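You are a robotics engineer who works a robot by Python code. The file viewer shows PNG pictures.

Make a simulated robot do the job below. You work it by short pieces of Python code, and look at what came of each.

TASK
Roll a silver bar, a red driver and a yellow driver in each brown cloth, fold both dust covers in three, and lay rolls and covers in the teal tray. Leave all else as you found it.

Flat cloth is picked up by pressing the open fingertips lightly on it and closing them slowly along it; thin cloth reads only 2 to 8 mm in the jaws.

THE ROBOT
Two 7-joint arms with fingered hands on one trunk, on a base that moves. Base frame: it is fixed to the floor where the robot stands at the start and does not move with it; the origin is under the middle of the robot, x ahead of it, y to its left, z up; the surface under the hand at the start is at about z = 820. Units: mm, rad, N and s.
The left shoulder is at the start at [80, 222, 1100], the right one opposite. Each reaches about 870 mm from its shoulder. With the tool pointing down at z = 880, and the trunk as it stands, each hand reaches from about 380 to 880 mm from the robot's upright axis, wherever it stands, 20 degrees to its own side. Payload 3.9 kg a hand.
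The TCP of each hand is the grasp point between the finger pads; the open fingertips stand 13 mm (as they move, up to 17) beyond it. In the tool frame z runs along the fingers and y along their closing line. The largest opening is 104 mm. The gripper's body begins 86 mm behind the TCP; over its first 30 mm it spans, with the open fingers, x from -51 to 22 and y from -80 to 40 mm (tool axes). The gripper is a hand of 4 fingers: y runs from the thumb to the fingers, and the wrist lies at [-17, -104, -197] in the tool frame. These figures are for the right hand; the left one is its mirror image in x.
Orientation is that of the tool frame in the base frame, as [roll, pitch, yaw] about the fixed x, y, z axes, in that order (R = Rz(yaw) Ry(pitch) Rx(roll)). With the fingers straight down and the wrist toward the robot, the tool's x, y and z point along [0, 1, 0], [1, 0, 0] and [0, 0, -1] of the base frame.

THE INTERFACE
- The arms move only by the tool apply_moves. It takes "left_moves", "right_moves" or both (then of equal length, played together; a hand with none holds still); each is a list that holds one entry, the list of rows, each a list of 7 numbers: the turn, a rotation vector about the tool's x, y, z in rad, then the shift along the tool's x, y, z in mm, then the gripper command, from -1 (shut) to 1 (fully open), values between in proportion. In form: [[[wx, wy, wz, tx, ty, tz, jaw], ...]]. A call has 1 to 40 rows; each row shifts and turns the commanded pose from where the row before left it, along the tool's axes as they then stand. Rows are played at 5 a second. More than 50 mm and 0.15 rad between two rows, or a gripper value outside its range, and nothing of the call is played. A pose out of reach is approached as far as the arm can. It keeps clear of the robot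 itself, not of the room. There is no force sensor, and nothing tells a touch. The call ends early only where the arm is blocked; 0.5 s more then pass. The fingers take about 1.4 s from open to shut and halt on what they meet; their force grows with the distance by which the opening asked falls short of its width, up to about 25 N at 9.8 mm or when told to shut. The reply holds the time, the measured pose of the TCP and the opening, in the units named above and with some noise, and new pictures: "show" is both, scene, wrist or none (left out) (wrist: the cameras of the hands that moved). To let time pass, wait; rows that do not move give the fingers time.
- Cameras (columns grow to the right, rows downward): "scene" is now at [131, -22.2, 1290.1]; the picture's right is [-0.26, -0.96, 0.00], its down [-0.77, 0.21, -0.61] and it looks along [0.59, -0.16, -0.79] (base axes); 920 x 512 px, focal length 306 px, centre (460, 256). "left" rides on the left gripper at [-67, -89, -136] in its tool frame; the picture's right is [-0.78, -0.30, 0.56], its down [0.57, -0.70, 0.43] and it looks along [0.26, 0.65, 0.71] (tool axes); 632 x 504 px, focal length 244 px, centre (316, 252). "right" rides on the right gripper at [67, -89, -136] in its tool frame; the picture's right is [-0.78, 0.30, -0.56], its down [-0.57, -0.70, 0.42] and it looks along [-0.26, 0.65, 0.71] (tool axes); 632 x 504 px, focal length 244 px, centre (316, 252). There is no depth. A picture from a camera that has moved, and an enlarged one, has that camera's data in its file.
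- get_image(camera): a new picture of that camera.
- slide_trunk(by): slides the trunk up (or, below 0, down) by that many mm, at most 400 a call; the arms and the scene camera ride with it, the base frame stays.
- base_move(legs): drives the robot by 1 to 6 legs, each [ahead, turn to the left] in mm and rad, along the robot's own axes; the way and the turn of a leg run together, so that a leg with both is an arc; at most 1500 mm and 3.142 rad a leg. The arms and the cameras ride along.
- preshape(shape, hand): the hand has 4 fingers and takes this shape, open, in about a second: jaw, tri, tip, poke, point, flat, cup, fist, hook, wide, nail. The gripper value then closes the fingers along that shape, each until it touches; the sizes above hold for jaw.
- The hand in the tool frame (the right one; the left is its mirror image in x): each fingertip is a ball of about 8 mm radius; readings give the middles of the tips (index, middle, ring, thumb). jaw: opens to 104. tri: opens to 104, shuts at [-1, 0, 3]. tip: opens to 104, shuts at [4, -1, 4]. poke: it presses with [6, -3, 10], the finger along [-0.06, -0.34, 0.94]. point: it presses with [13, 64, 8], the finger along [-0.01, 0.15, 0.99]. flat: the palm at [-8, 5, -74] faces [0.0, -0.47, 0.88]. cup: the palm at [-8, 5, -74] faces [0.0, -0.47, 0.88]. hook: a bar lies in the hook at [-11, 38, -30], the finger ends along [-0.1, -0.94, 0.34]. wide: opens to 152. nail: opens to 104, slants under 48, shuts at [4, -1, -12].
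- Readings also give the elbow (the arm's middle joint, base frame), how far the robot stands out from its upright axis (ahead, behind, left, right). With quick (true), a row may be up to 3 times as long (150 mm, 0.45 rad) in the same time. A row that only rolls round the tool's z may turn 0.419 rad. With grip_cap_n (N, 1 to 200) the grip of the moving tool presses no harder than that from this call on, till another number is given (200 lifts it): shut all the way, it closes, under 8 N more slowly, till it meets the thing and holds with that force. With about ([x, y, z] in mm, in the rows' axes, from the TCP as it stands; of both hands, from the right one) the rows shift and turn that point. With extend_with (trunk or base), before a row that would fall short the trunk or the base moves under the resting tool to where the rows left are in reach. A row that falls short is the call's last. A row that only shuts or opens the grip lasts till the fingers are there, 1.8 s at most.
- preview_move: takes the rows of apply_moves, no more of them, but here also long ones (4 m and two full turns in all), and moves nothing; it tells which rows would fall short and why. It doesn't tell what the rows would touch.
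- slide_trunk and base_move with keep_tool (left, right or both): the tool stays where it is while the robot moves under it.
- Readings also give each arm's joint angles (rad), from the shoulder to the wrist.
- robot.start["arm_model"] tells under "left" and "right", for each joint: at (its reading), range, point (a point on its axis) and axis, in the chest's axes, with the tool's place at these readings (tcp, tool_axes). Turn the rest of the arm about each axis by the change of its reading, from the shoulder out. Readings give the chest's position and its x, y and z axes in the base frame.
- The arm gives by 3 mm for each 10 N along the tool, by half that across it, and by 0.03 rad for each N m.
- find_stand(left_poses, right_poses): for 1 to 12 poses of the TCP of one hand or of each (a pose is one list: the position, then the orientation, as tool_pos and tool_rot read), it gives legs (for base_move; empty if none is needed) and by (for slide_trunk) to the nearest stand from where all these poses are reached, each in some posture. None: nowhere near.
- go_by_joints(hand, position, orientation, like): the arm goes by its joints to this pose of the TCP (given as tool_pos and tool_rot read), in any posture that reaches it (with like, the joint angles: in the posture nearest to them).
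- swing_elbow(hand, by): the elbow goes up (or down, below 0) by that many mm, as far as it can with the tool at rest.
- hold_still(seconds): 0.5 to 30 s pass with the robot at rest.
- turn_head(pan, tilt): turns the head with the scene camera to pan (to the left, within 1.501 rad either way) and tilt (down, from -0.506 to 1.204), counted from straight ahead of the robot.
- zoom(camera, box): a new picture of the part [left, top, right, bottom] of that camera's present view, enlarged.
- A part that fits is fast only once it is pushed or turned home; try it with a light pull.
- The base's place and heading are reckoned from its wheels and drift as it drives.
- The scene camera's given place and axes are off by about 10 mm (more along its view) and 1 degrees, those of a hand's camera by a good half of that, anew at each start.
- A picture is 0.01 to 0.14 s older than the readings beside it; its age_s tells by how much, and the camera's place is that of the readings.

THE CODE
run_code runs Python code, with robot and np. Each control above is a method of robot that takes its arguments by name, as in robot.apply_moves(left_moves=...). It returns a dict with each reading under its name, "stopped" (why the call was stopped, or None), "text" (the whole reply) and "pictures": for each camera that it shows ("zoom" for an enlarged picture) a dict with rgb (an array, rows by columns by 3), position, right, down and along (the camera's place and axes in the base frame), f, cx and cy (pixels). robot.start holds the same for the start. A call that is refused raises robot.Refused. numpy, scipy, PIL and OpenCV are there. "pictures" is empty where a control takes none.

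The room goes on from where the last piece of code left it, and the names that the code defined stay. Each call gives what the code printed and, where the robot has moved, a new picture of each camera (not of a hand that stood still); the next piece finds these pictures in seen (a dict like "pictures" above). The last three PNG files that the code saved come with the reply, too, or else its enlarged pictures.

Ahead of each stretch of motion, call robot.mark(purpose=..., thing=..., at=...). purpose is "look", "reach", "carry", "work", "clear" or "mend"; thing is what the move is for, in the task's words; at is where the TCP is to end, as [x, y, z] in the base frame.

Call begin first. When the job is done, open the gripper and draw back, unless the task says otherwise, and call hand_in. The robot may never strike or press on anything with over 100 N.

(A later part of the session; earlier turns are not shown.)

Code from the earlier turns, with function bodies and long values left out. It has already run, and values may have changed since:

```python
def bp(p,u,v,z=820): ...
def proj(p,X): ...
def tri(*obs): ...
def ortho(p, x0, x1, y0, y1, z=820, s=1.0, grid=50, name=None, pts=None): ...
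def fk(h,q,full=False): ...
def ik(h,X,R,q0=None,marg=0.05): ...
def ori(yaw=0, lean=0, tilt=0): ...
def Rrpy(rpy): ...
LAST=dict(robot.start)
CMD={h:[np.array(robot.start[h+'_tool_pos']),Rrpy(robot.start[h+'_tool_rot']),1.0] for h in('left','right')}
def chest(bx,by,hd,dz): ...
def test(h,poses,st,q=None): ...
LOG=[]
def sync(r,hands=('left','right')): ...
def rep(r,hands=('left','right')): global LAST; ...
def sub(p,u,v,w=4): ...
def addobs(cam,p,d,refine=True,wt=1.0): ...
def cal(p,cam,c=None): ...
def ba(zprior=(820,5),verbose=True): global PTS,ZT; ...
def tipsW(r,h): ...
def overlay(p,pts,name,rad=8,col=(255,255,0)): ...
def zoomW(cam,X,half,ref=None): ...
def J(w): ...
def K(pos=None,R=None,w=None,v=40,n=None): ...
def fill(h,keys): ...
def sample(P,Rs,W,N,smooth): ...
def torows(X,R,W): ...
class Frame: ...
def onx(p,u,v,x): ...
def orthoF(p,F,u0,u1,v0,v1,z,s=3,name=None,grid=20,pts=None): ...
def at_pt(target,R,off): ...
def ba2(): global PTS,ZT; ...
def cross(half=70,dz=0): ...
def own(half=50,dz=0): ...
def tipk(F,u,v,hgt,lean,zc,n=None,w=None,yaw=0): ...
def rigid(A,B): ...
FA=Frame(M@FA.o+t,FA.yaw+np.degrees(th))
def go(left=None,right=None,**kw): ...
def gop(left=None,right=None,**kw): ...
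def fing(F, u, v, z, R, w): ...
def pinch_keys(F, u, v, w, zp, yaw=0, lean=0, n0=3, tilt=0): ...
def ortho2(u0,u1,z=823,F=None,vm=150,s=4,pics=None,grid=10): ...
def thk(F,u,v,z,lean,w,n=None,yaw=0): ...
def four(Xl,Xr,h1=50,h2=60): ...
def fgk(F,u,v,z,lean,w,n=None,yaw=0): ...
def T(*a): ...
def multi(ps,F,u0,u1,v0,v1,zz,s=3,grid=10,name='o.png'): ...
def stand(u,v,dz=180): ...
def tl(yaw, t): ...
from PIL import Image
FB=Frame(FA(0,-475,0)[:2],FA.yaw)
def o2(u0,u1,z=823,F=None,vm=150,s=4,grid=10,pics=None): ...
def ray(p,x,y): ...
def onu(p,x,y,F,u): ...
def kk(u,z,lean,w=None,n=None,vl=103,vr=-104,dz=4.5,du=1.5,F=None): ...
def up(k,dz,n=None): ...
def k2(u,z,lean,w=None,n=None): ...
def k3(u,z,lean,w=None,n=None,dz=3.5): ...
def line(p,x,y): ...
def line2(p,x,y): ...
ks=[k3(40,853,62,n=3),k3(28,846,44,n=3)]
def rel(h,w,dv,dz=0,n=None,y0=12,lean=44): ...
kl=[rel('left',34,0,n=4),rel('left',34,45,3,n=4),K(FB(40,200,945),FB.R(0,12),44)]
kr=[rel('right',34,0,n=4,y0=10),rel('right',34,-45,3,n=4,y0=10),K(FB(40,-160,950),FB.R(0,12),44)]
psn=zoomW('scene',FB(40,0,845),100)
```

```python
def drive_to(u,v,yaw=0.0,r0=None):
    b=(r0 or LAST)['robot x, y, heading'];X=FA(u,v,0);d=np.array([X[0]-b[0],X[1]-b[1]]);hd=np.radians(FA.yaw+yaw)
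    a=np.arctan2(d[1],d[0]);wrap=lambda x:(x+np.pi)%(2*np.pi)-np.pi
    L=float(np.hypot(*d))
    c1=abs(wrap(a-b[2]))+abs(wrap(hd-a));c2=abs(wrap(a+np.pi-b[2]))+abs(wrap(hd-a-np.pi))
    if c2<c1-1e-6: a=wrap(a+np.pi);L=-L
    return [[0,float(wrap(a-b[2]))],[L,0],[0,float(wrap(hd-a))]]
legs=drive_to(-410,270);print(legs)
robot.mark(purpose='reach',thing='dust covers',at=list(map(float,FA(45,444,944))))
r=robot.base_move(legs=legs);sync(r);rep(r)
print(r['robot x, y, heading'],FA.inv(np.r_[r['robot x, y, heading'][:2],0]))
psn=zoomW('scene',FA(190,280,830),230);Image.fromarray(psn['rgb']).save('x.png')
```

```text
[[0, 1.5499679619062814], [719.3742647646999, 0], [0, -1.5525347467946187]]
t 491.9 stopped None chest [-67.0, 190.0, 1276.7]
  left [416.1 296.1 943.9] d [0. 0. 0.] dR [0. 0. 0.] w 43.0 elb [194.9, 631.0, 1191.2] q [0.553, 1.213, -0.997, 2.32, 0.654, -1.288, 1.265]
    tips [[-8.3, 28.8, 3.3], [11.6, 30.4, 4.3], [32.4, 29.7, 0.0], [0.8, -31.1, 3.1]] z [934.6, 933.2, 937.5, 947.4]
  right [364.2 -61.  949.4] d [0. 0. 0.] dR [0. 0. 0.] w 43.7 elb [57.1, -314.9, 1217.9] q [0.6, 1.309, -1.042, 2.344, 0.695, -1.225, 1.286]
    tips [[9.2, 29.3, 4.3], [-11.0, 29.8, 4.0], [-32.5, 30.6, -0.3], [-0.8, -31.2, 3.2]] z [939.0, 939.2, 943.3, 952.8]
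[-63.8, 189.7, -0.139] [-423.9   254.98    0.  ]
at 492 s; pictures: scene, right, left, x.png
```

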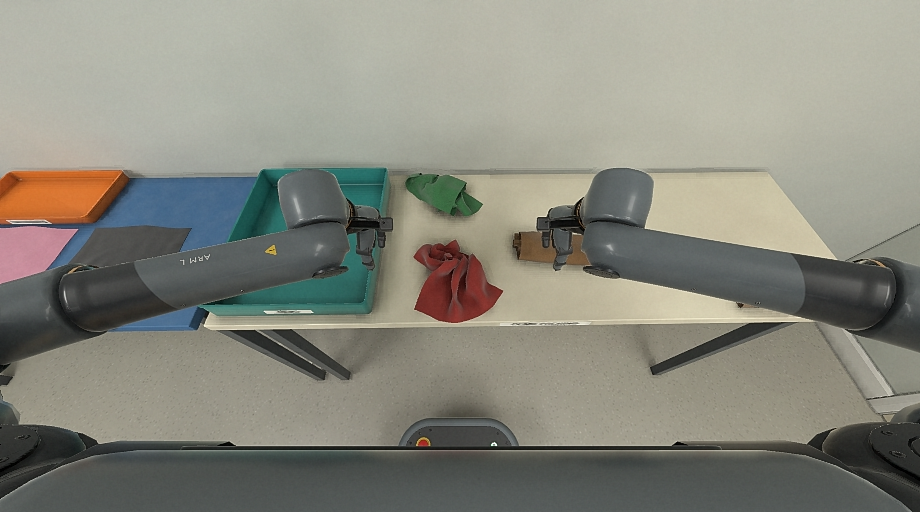

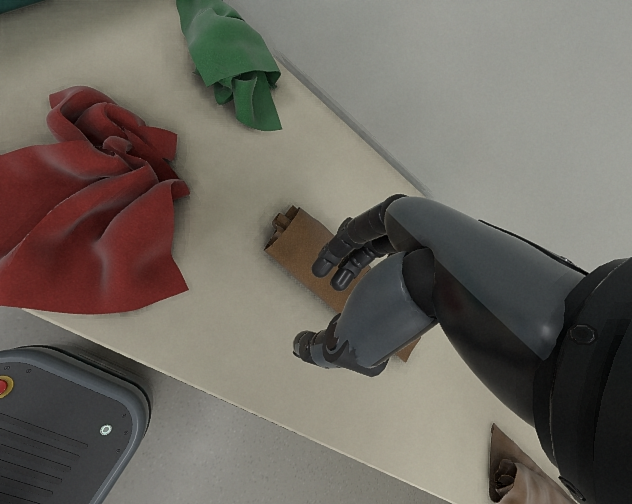

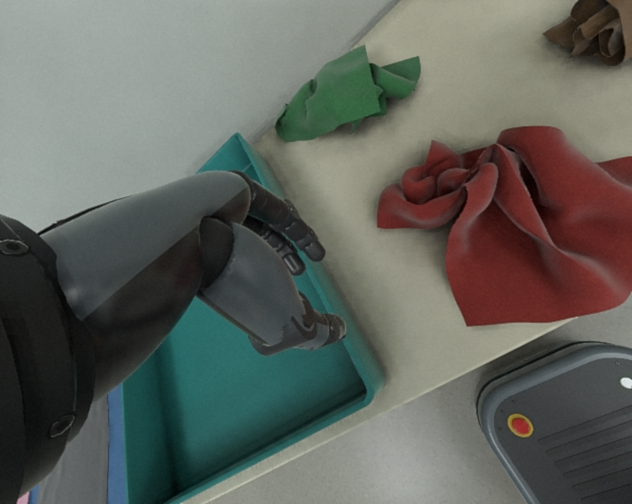

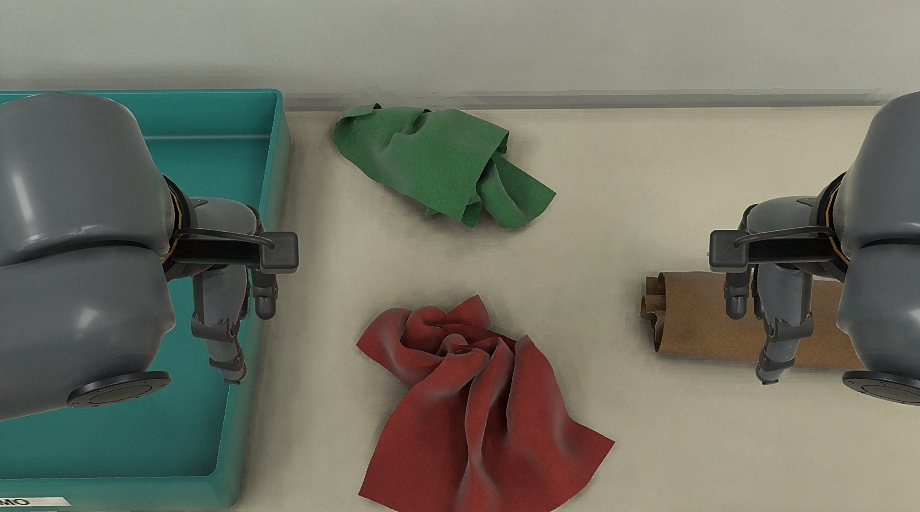

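```python
zs=[robot.zoom(camera='scene',box=b)['pictures']['zoom']['rgb'] for b in([470,280,624,366],[230,270,384,356],[0,160,230,288],[0,220,260,365])]
Image.fromarray(np.vstack([np.hstack(zs[:2]),np.hstack(zs[2:])])).save('x.png')
```

```text
at 492 s; pictures: x.png
```

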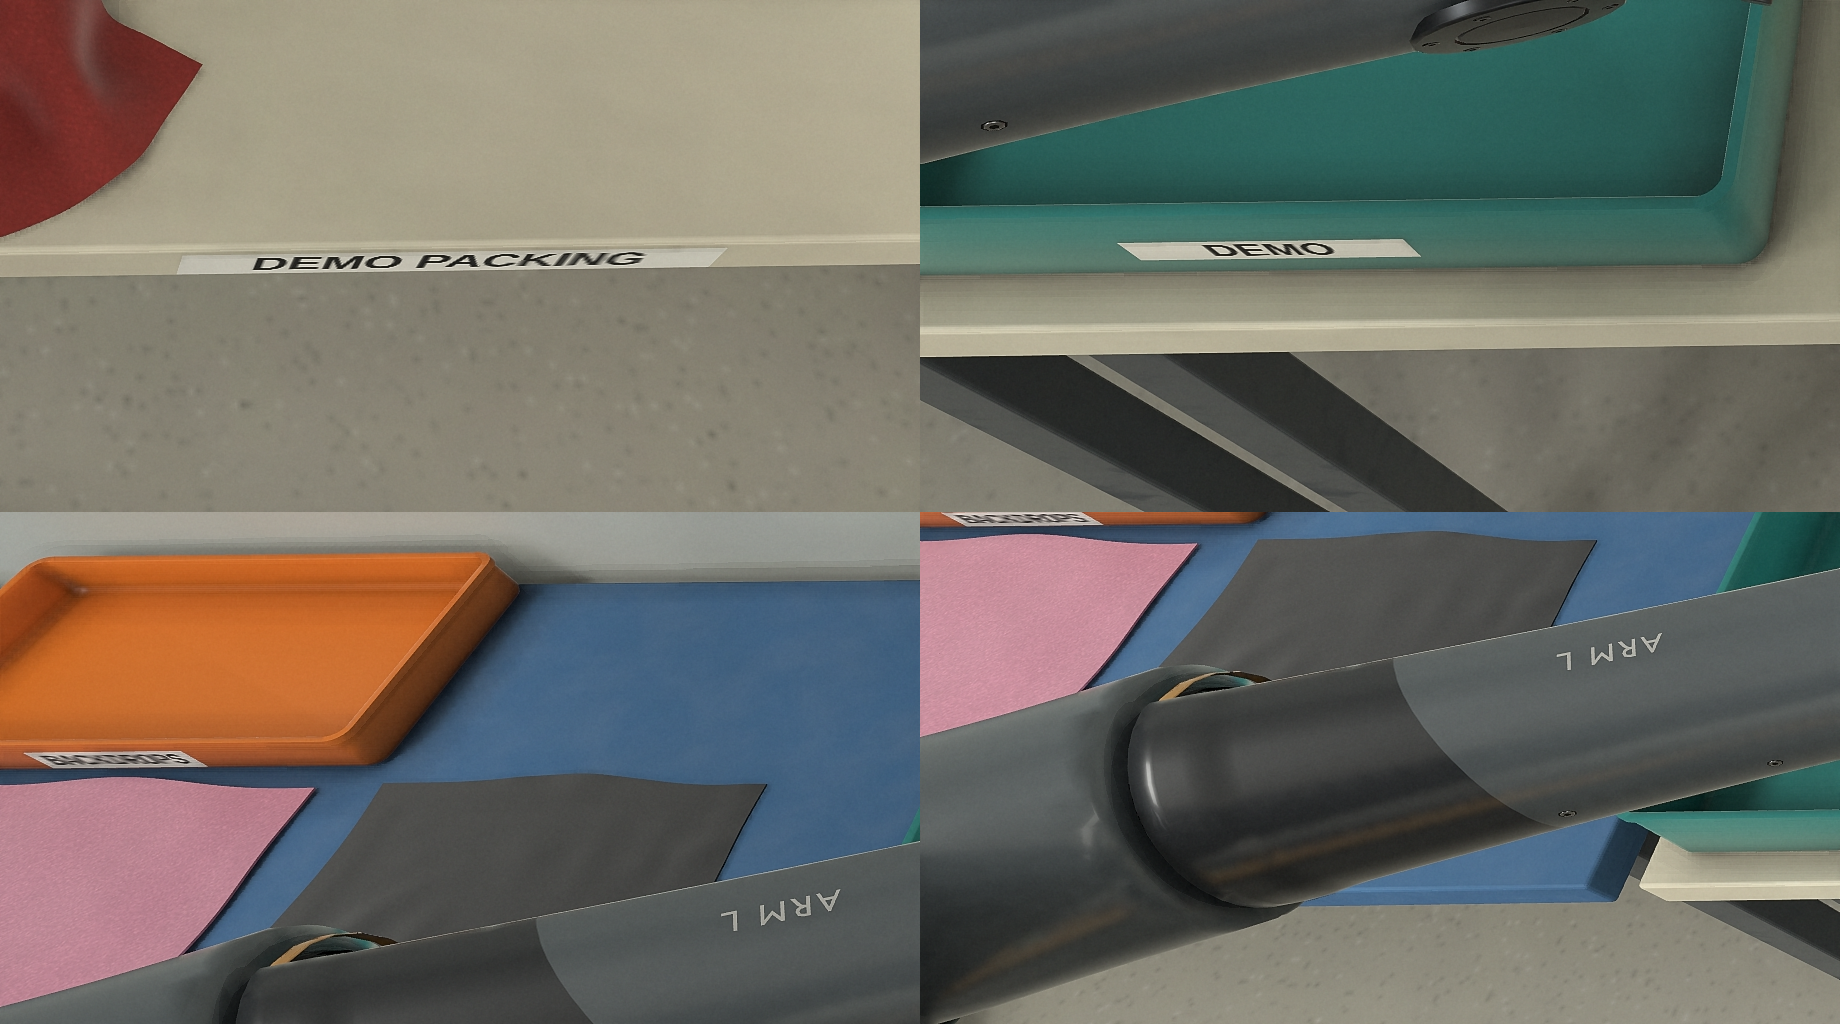

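```python
psn=zoomW('scene',FA(80,265,830),125);Image.fromarray(psn['rgb']).save('x.png')
pl=zoomW('left',FA(80,265,830),190);pr=zoomW('right',FA(80,265,830),190)
Image.fromarray(np.hstack([pl['rgb'],pr['rgb']])).save('y.png')
multi([psn,pl,pr],FA,-90,250,130,420,[824],s=2,grid=20)
```

```text
at 492 s; pictures: x.png, y.png, o.png
```

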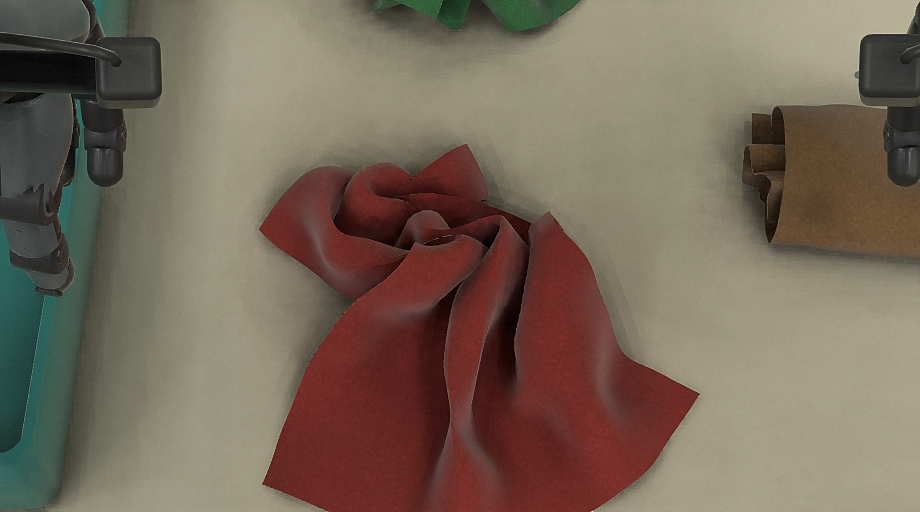

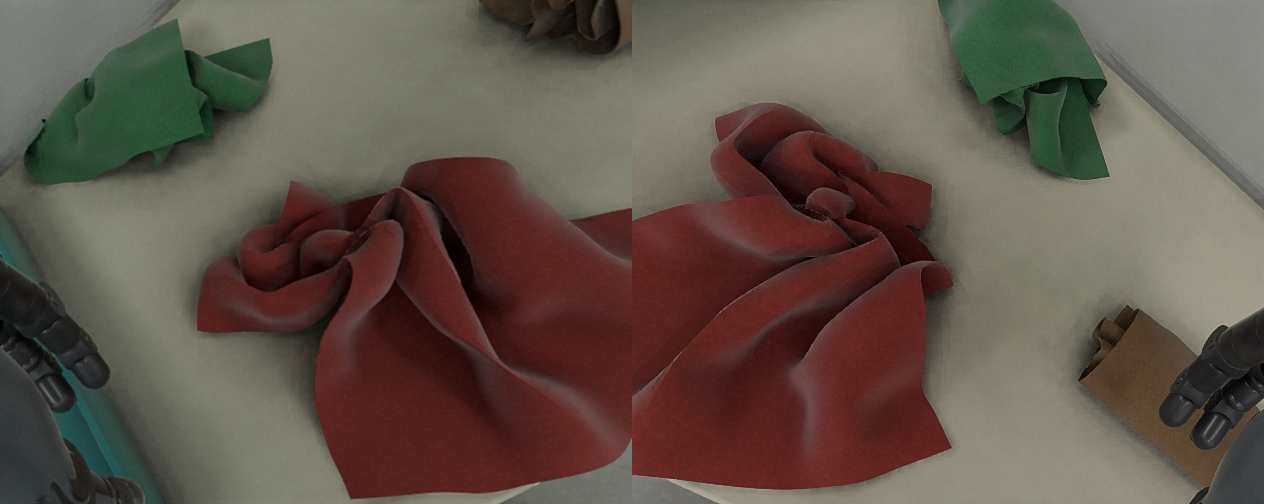

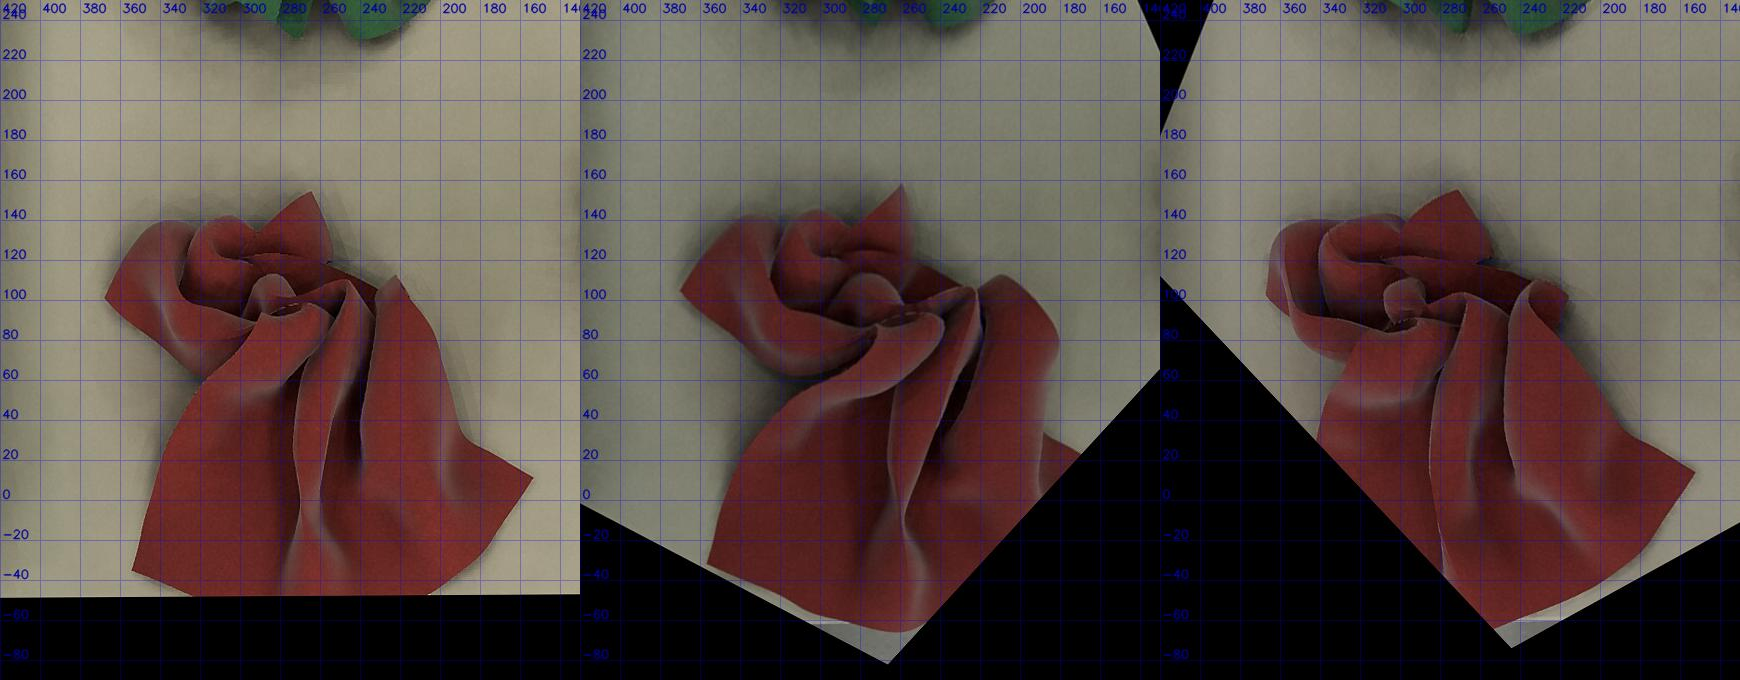

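```python
psn=zoomW('scene',FA(20,265,830),110)
pl=cal(robot.get_image(camera='left')['pictures']['left'],'left');pr=cal(robot.get_image(camera='right')['pictures']['right'],'right');ps0=cal(robot.get_image(camera='scene')['pictures']['scene'],'scene')
orthoF(psn,FA,-100,100,120,400,824,s=4.5,name='o.png',grid=10)
multi([pl,pr,ps0],FA,-110,0,-100,560,[822],s=0.9,grid=20,name='/tmp/t.jpg')
for p_,nm in((pl,'l'),(pr,'r'),(ps0,'s')): orthoF(p_,FA,-100,-20,-200,600,822,s=2,name=f'/tmp/{nm}.jpg',grid=20)
Image.fromarray(np.vstack([np.array(Image.open(f'/tmp/{n}.jpg').convert('RGB')) for n in 'lrs'])).save('y.png')
```

```text
at 492 s; pictures: o.png, y.png
```

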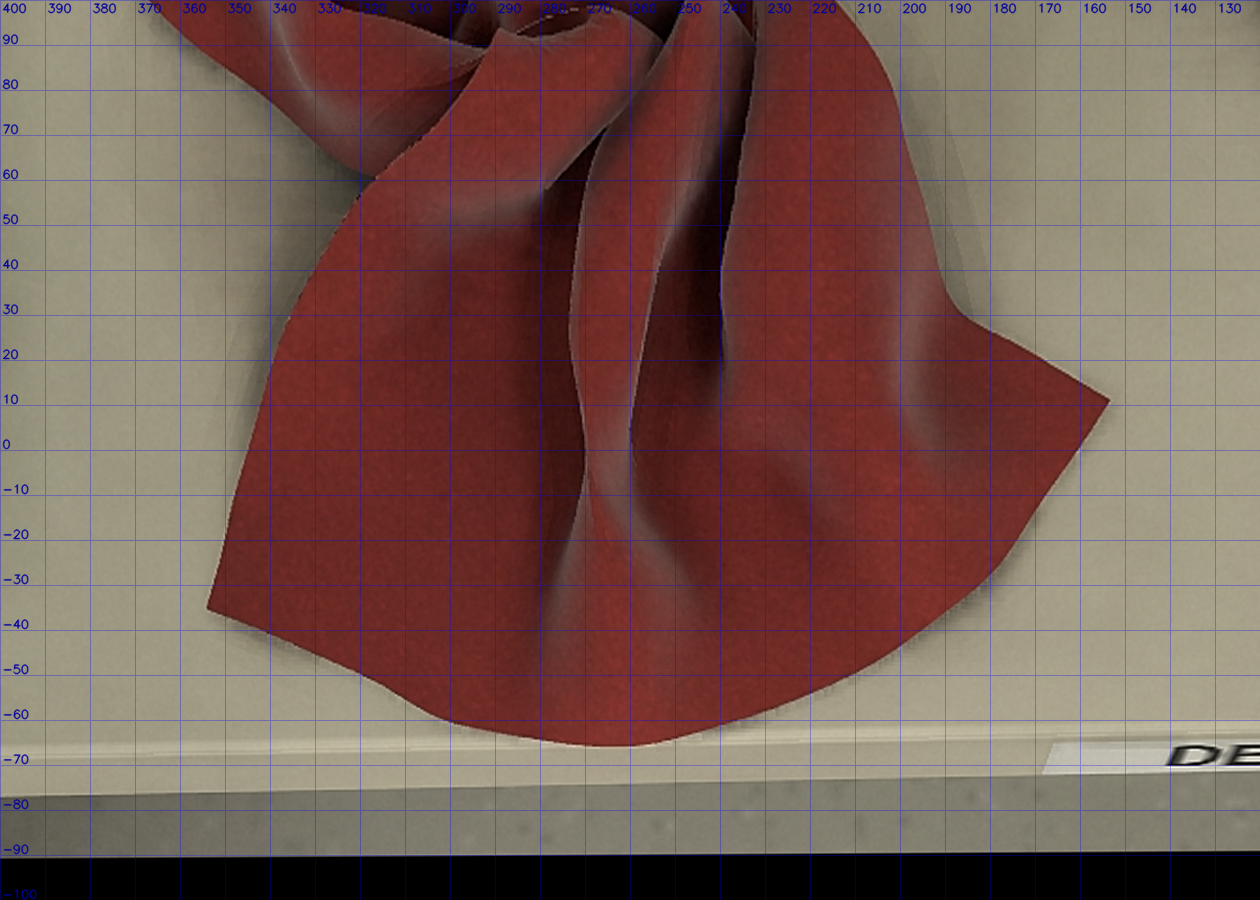

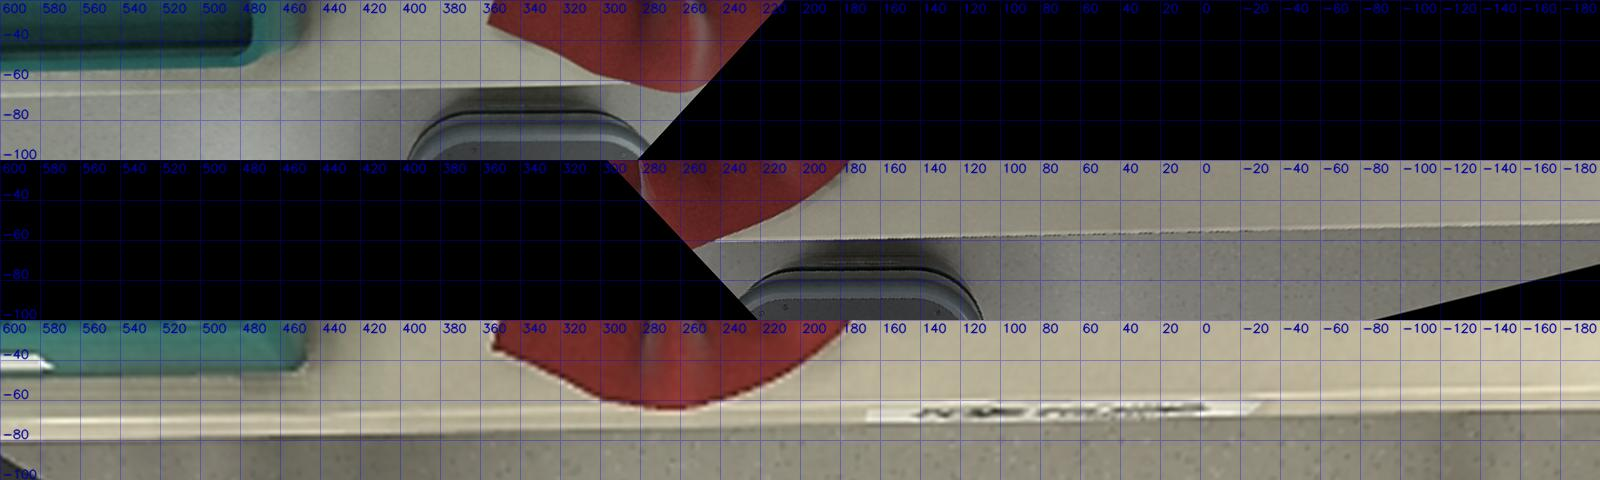

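```python
FC=Frame(FA(-61.5,260,0)[:2],FA.yaw+1.2)
robot.mark(purpose='reach',thing='red dust cover',at=list(map(float,fgk(FC,47,66,823.5,6,44,yaw=-24)['pos'])))
r=gop(left=[fgk(FC,62,85,895,8,44,yaw=-18),fgk(FC,46,66,845,6,44,yaw=-24,n=3),fgk(FC,46,66,824,6,44,yaw=-24,n=3)],
      right=[fgk(FC,78,-95,900,8,44,yaw=42),fgk(FC,70.5,-75.5,850,6,44,yaw=52,n=3),fgk(FC,70.5,-75.5,828.5,6,44,yaw=52,n=3)])
o2(-30,130,z=824,F=FC,s=4,vm=140)
```

```text
t 494.8 stopped None chest [-67.6, 190.2, 1276.3]
  left [323.8 217.4 833.8] d [-0.28 -0.84  2.69] dR [-0.2 -0.5  0.2] w 43.0 elb [171.0, 603.0, 1116.0] q [0.401, 0.991, -1.328, 2.218, 0.084, -1.059, 1.175]
    tips [[-8.3, 28.8, 3.3], [11.4, 29.3, 2.7], [32.4, 29.7, 0.0], [0.8, -31.1, 3.1]] z [827.7, 828.3, 831.0, 833.7]
  right [336.5  40.2 837.9] d [0.83 1.33 2.29] dR [ 0.3 -0.5 -0. ] w 43.5 elb [79.1, -287.9, 1159.0] q [0.585, 1.089, -1.325, 2.147, 0.565, -0.731, 0.503]
    tips [[9.2, 29.3, 4.3], [-10.9, 28.9, 2.8], [-32.5, 30.6, -0.3], [-0.8, -31.2, 3.2]] z [830.8, 832.4, 835.3, 837.7]
at 495 s; pictures: scene, right, left, o.png
```

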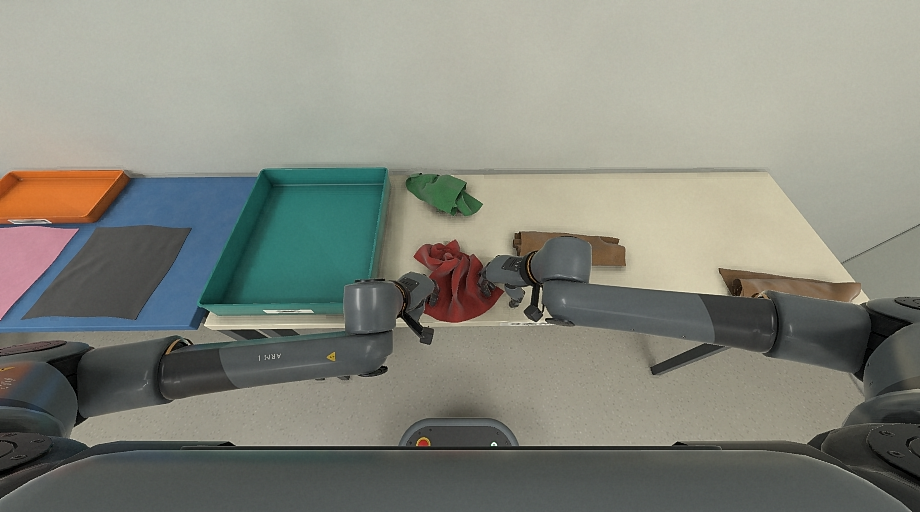

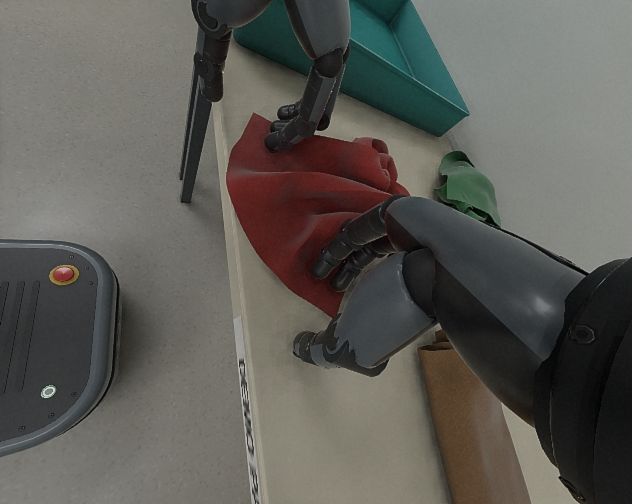

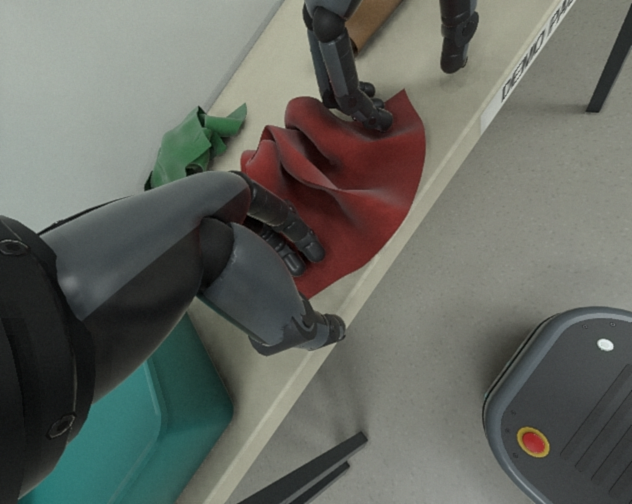

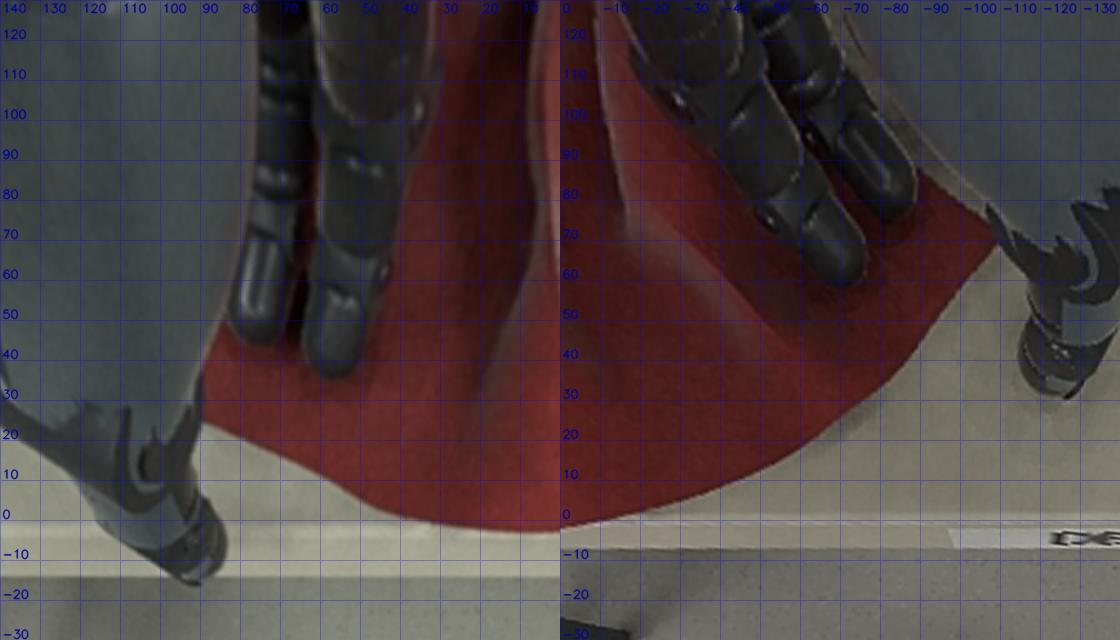

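```python
robot.mark(purpose='work',thing='red dust cover',at=list(map(float,fgk(FC,9,92,824,6,44,yaw=-4)['pos'])))
r=gop(left=[fgk(FC,29,82,824,6,44,yaw=-14,n=5),fgk(FC,8,92,824,6,44,yaw=-4,n=5)],
      right=[fgk(FC,42,-98,828,6,44,yaw=28,n=5),fgk(FC,8,-107,828,6,44,yaw=4,n=5)])
o2(-50,110,z=823,F=FC,s=4,vm=150)
```

```text
t 497.6 stopped None chest [-67.7, 190.4, 1277.3]
  left [286.9 238.3 833.7] d [ 1.04 -0.82  2.59] dR [-0.1 -0.7 -0.2] w 43.5 elb [131.0, 605.9, 1094.1] q [0.232, 0.951, -1.319, 2.283, -0.129, -1.299, 1.473]
    tips [[-8.3, 28.8, 3.3], [10.7, 29.8, 3.9], [32.4, 29.7, 0.0], [0.8, -31.1, 3.1]] z [827.8, 827.1, 831.0, 833.5]
  right [262.1  38.3 837.4] d [0.88 0.78 2.29] dR [ 0.1 -0.7  0.3] w 44.4 elb [-15.8, -261.1, 1088.0] q [0.122, 0.941, -1.199, 2.293, -0.126, -1.258, 1.342]
    tips [[9.2, 29.3, 4.3], [-10.7, 29.7, 4.5], [-32.5, 30.6, -0.3], [-0.8, -31.2, 3.2]] z [830.4, 830.1, 834.8, 837.1]
at 498 s; pictures: scene, right, left, o.png
```

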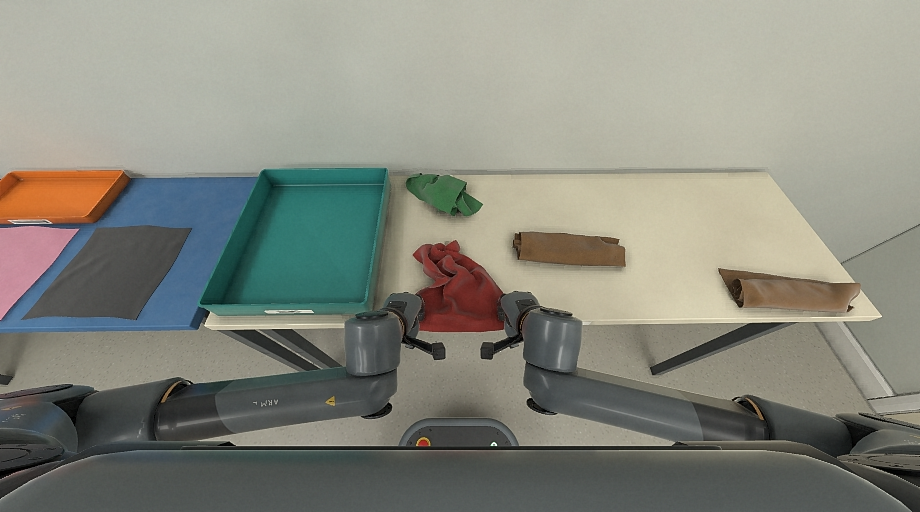

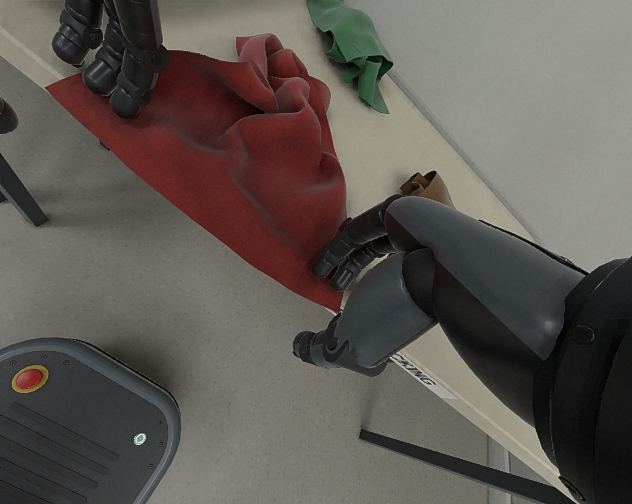

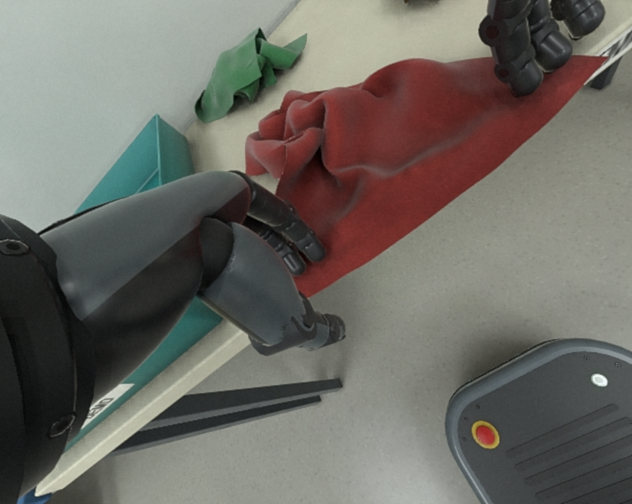

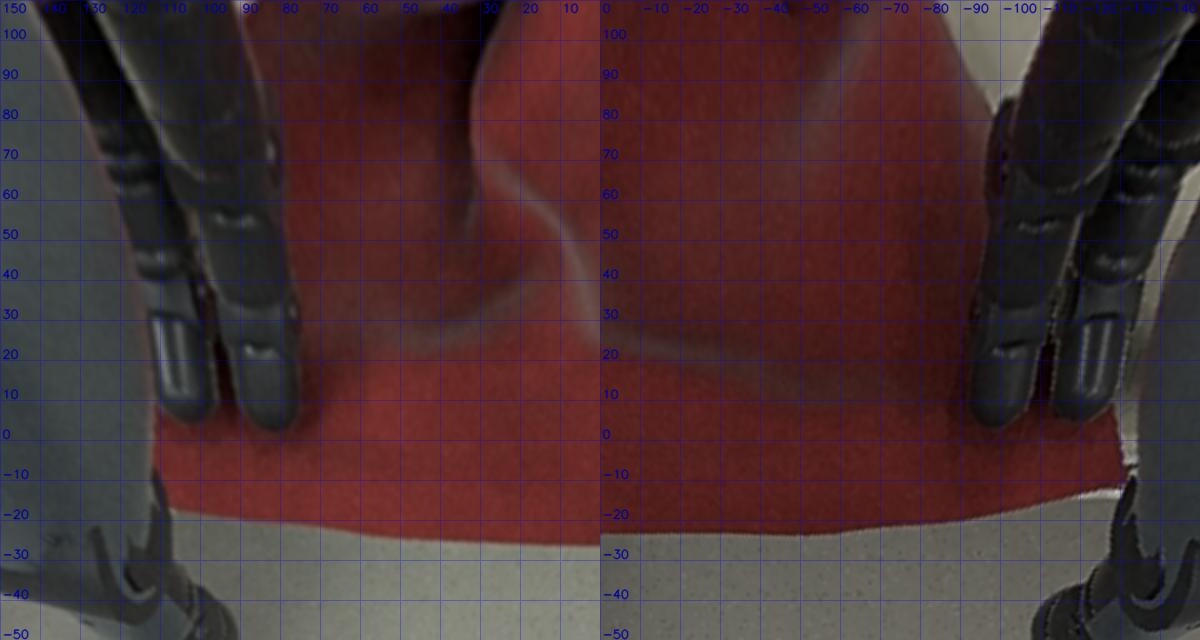

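```python
def under(F,vl,vr,EL=0,ER=0,uf=8):
    L=[fgk(F,uf,vl,835,2,54,n=2,yaw=-2),fgk(F,20,vl,842,-18,62),thk(F,EL-28,vl,788,-40,60),thk(F,EL-11,vl,790,-40,60,n=2)]
    R_=[fgk(F,uf,vr,839,2,54,n=2,yaw=2),fgk(F,20,vr,846,-18,62),thk(F,ER-28,vr,792,-40,60),thk(F,ER-11,vr,794,-40,60,n=2)]
    return L,R_
L,R_=under(FC,95,-108)
robot.mark(purpose='reach',thing='red dust cover',at=list(map(float,L[-1]['pos'])))
r=gop(left=L,right=R_)
four(FC(-10,95,812),FC(-10,-108,812),50,60)
```

```text
t 500.2 stopped None chest [-66.8, 189.9, 1276.8]
  left [324.2 235.7 816.9] d [ 0.21  0.28 -0.47] dR [-0.  -0.   0.3] w 60.7 elb [94.0, 580.2, 1056.1] q [0.11, 0.799, -1.443, 1.78, -1.229, -1.316, 2.105]
    tips [[-10.9, 37.3, 4.1], [11.5, 38.0, 4.0], [33.5, 38.8, -0.1], [0.3, -39.6, 2.7]] z [837.7, 838.3, 841.9, 789.4]
  right [299.9  34.3 821.6] d [0.54 0.38 0.23] dR [ 0.1 -0.   0.1] w 60.0 elb [-49.0, -230.0, 1057.1] q [-0.005, 0.813, -1.299, 1.799, -1.319, -1.171, 2.086]
    tips [[10.3, 37.8, 4.4], [-11.0, 38.4, 4.8], [-32.9, 37.9, 0.0], [-0.7, -38.8, 3.0]] z [842.6, 842.6, 845.9, 794.3]
at 500 s; pictures: scene, right, left, x.png
```

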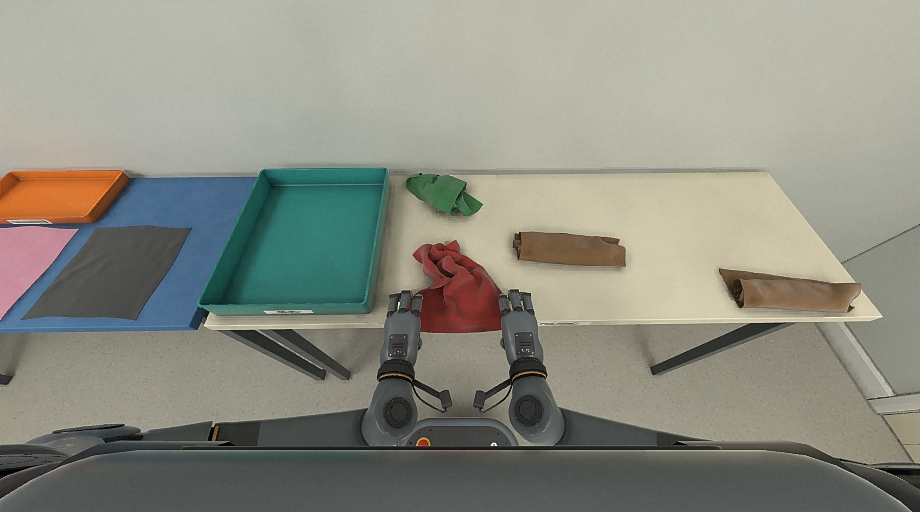

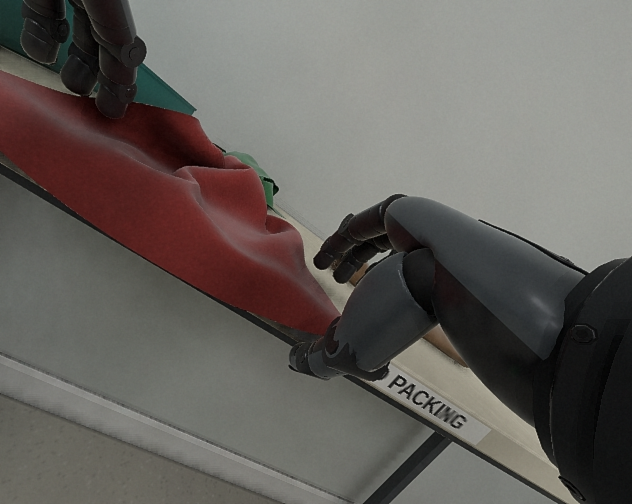

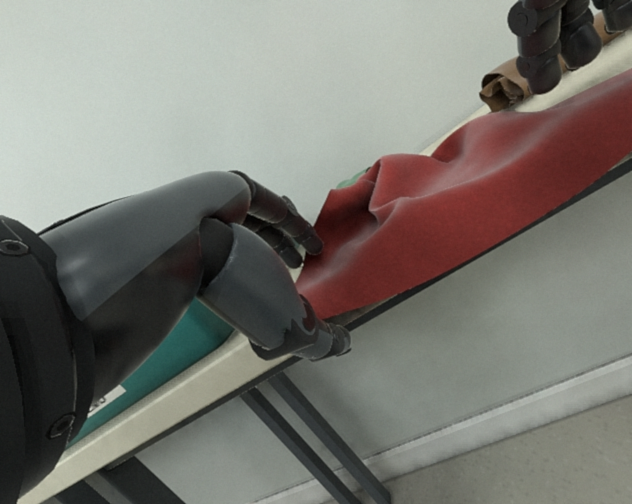

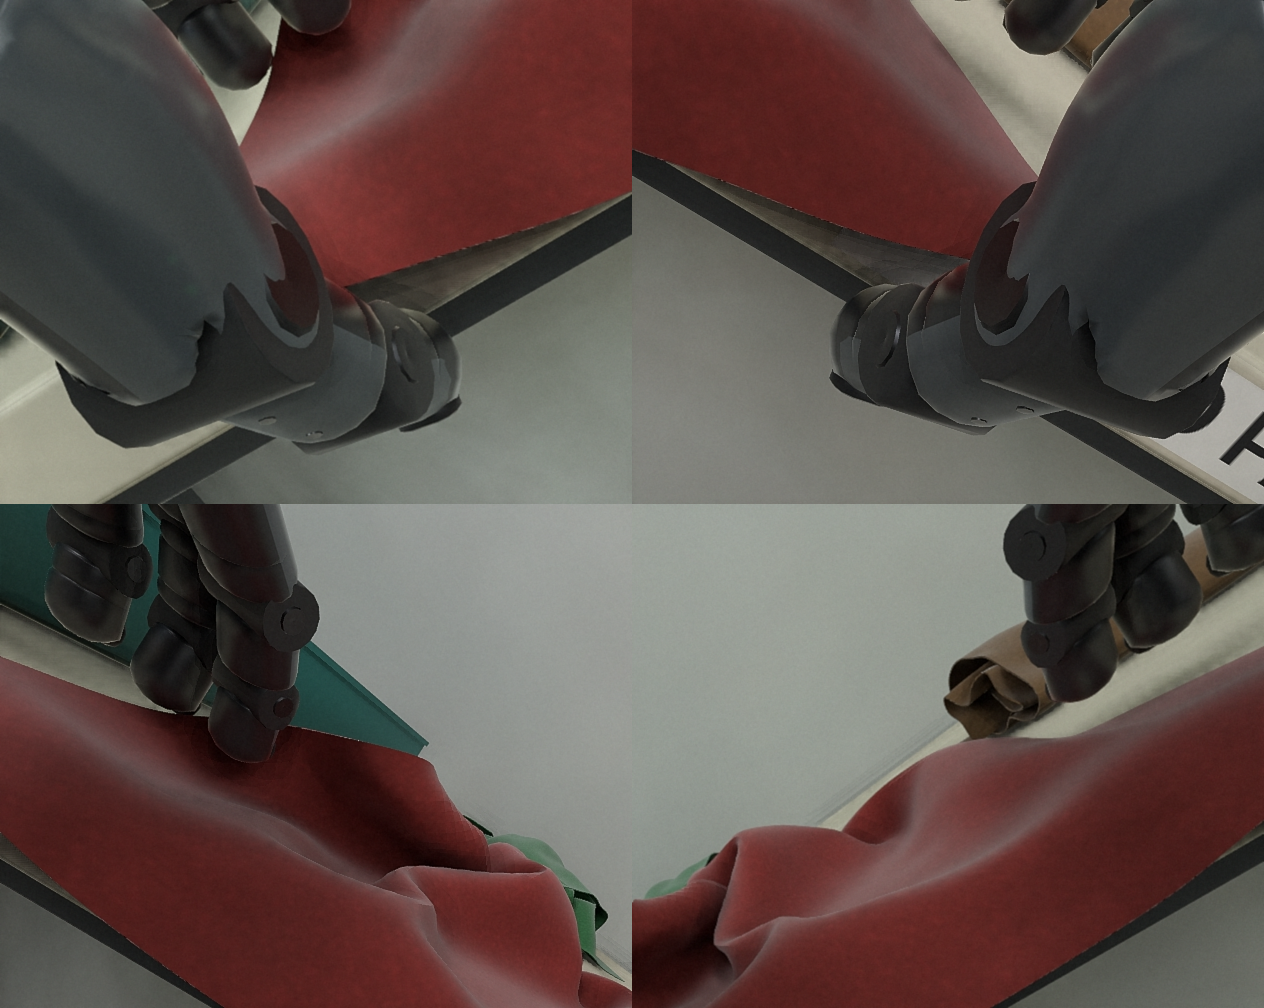

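```python
vl,vr=95,-108
r=gop(left=[thk(FC,-10,vl,812,-36,42,n=4),thk(FC,-5,vl,824,-28,26,n=3)],
      right=[thk(FC,-10,vr,817,-36,42,n=4),thk(FC,-5,vr,829,-28,26,n=3)])
four(FC(-5,vl,832),FC(-5,vr,835),50,60)
```

```text
t 502.2 stopped None chest [-67.5, 190.0, 1276.6]
  left [318.6 236.1 836.2] d [-1.49  0.21 -0.78] dR [ 0.1 -0.   0.2] w 25.3 elb [96.9, 597.0, 1070.9] q [0.112, 0.876, -1.41, 2.005, -0.965, -1.269, 1.895]
    tips [[-8.0, 15.5, 2.9], [10.8, 19.7, 3.8], [30.9, 16.1, -0.3], [0.1, -19.8, 1.9]] z [840.9, 842.1, 844.1, 825.2]
  right [295.9  35.  842.4] d [0.44 0.61 0.42] dR [ 0.2 -0.1  0.3] w 26.2 elb [-55.0, -242.9, 1068.9] q [-0.028, 0.874, -1.246, 2.021, -1.021, -1.119, 1.82]
    tips [[9.4, 19.4, 4.0], [-10.4, 20.7, 4.4], [-31.5, 21.1, -0.5], [-0.8, -23.2, 3.3]] z [848.0, 848.2, 852.7, 828.6]
at 502 s; pictures: scene, right, left, x.png
```

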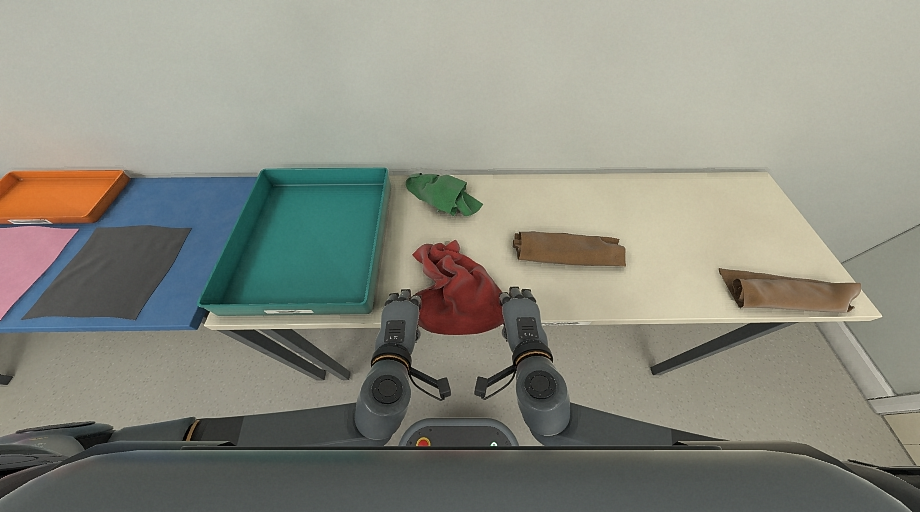

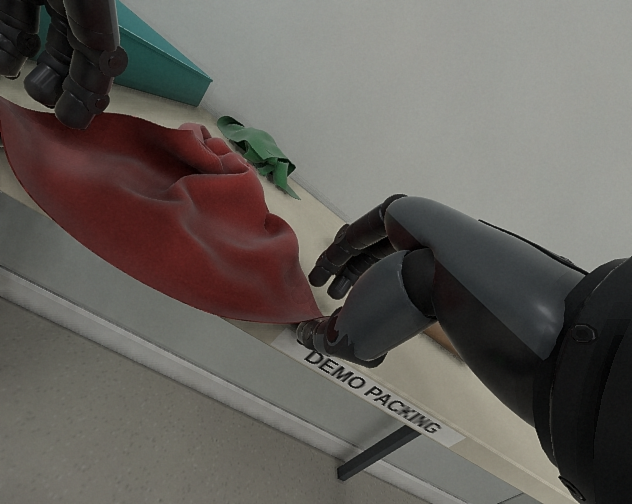

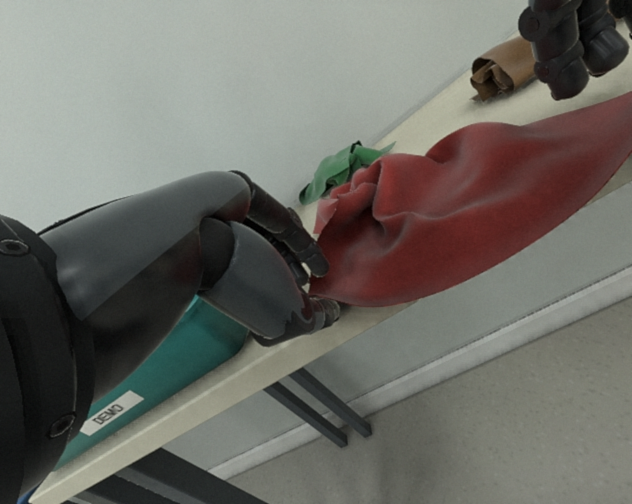

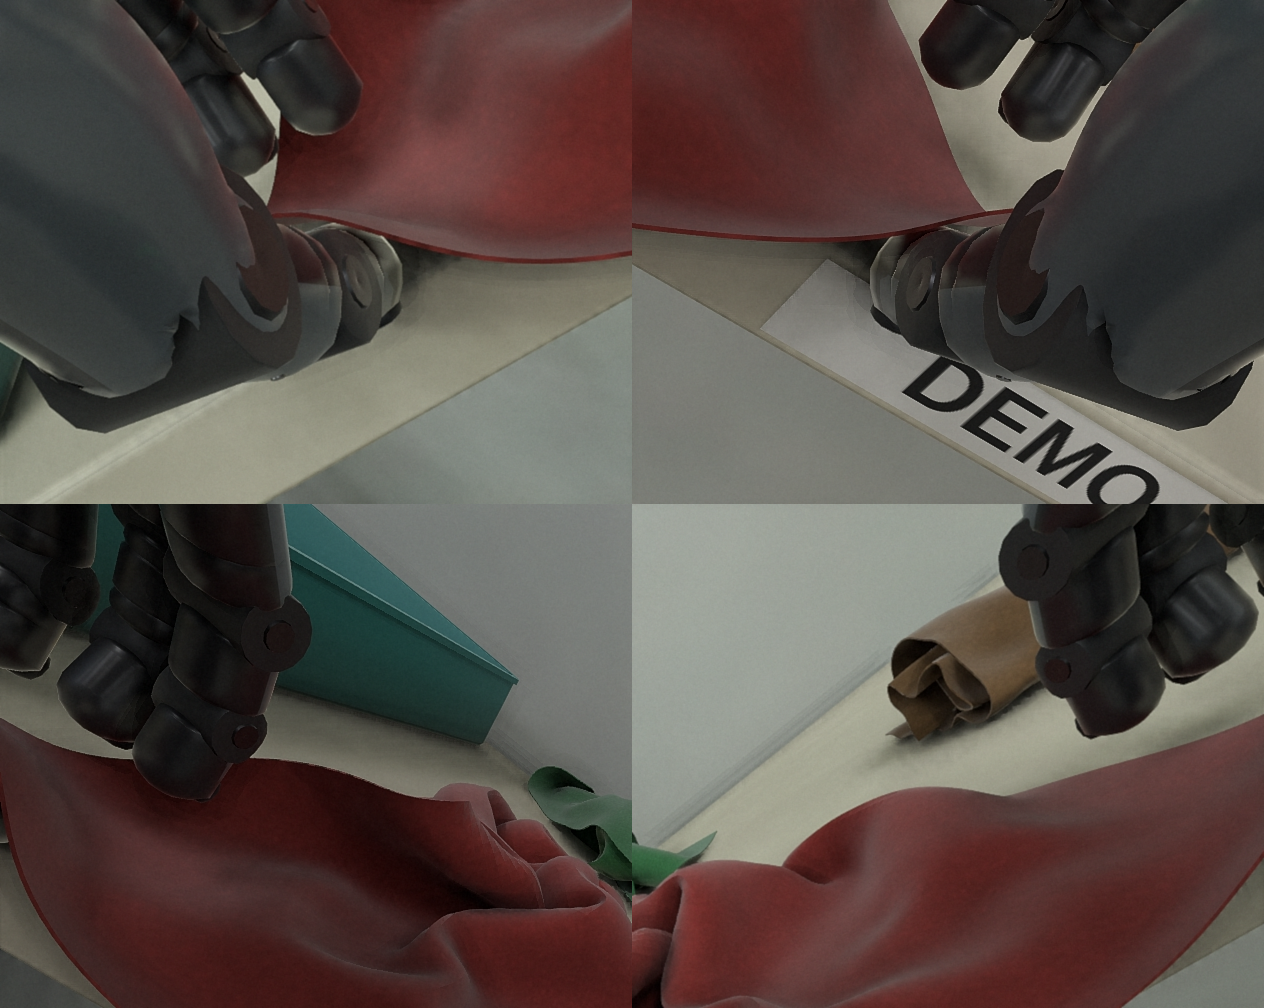

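```python
vr=-105
r=gop(left=[thk(FC,1,vl,828,-26,16,n=2),thk(FC,3,vl,829.5,-24,2,n=3),K(w=0,n=2)],
      right=[thk(FC,0,vr,833,-26,16,n=2),thk(FC,2,vr,835,-24,2,n=3),K(w=0,n=2)],grip_cap_n=15)
four(FC(5,vl,835),FC(5,vr,838),50,60)
```

```text
t 505.6 stopped None chest [-67.0, 189.9, 1276.8]
  left [318.6 236.5 836. ] d [ 0.6   0.35 -0.31] dR [0.2 0.1 0. ] w 0.0 elb [99.0, 599.1, 1073.9] q [0.115, 0.888, -1.391, 2.049, -0.867, -1.253, 1.833]
    tips [[-7.0, 4.0, 4.3], [11.3, 1.9, 4.6], [29.4, -0.6, 1.0], [1.9, -6.9, 4.7]] z [833.7, 832.6, 834.9, 828.9]
  right [293.3  38.1 841.9] d [0.56 0.35 0.09] dR [ 0.1 -0.3  0.2] w 0.0 elb [-52.1, -243.1, 1070.1] q [-0.014, 0.874, -1.251, 2.061, -0.922, -1.131, 1.754]
    tips [[7.4, 3.1, 4.2], [-11.2, 3.9, 5.0], [-29.1, 0.4, -0.9], [-0.6, -6.8, 3.9]] z [839.4, 838.9, 842.8, 835.5]
at 506 s; pictures: scene, right, left, x.png
```

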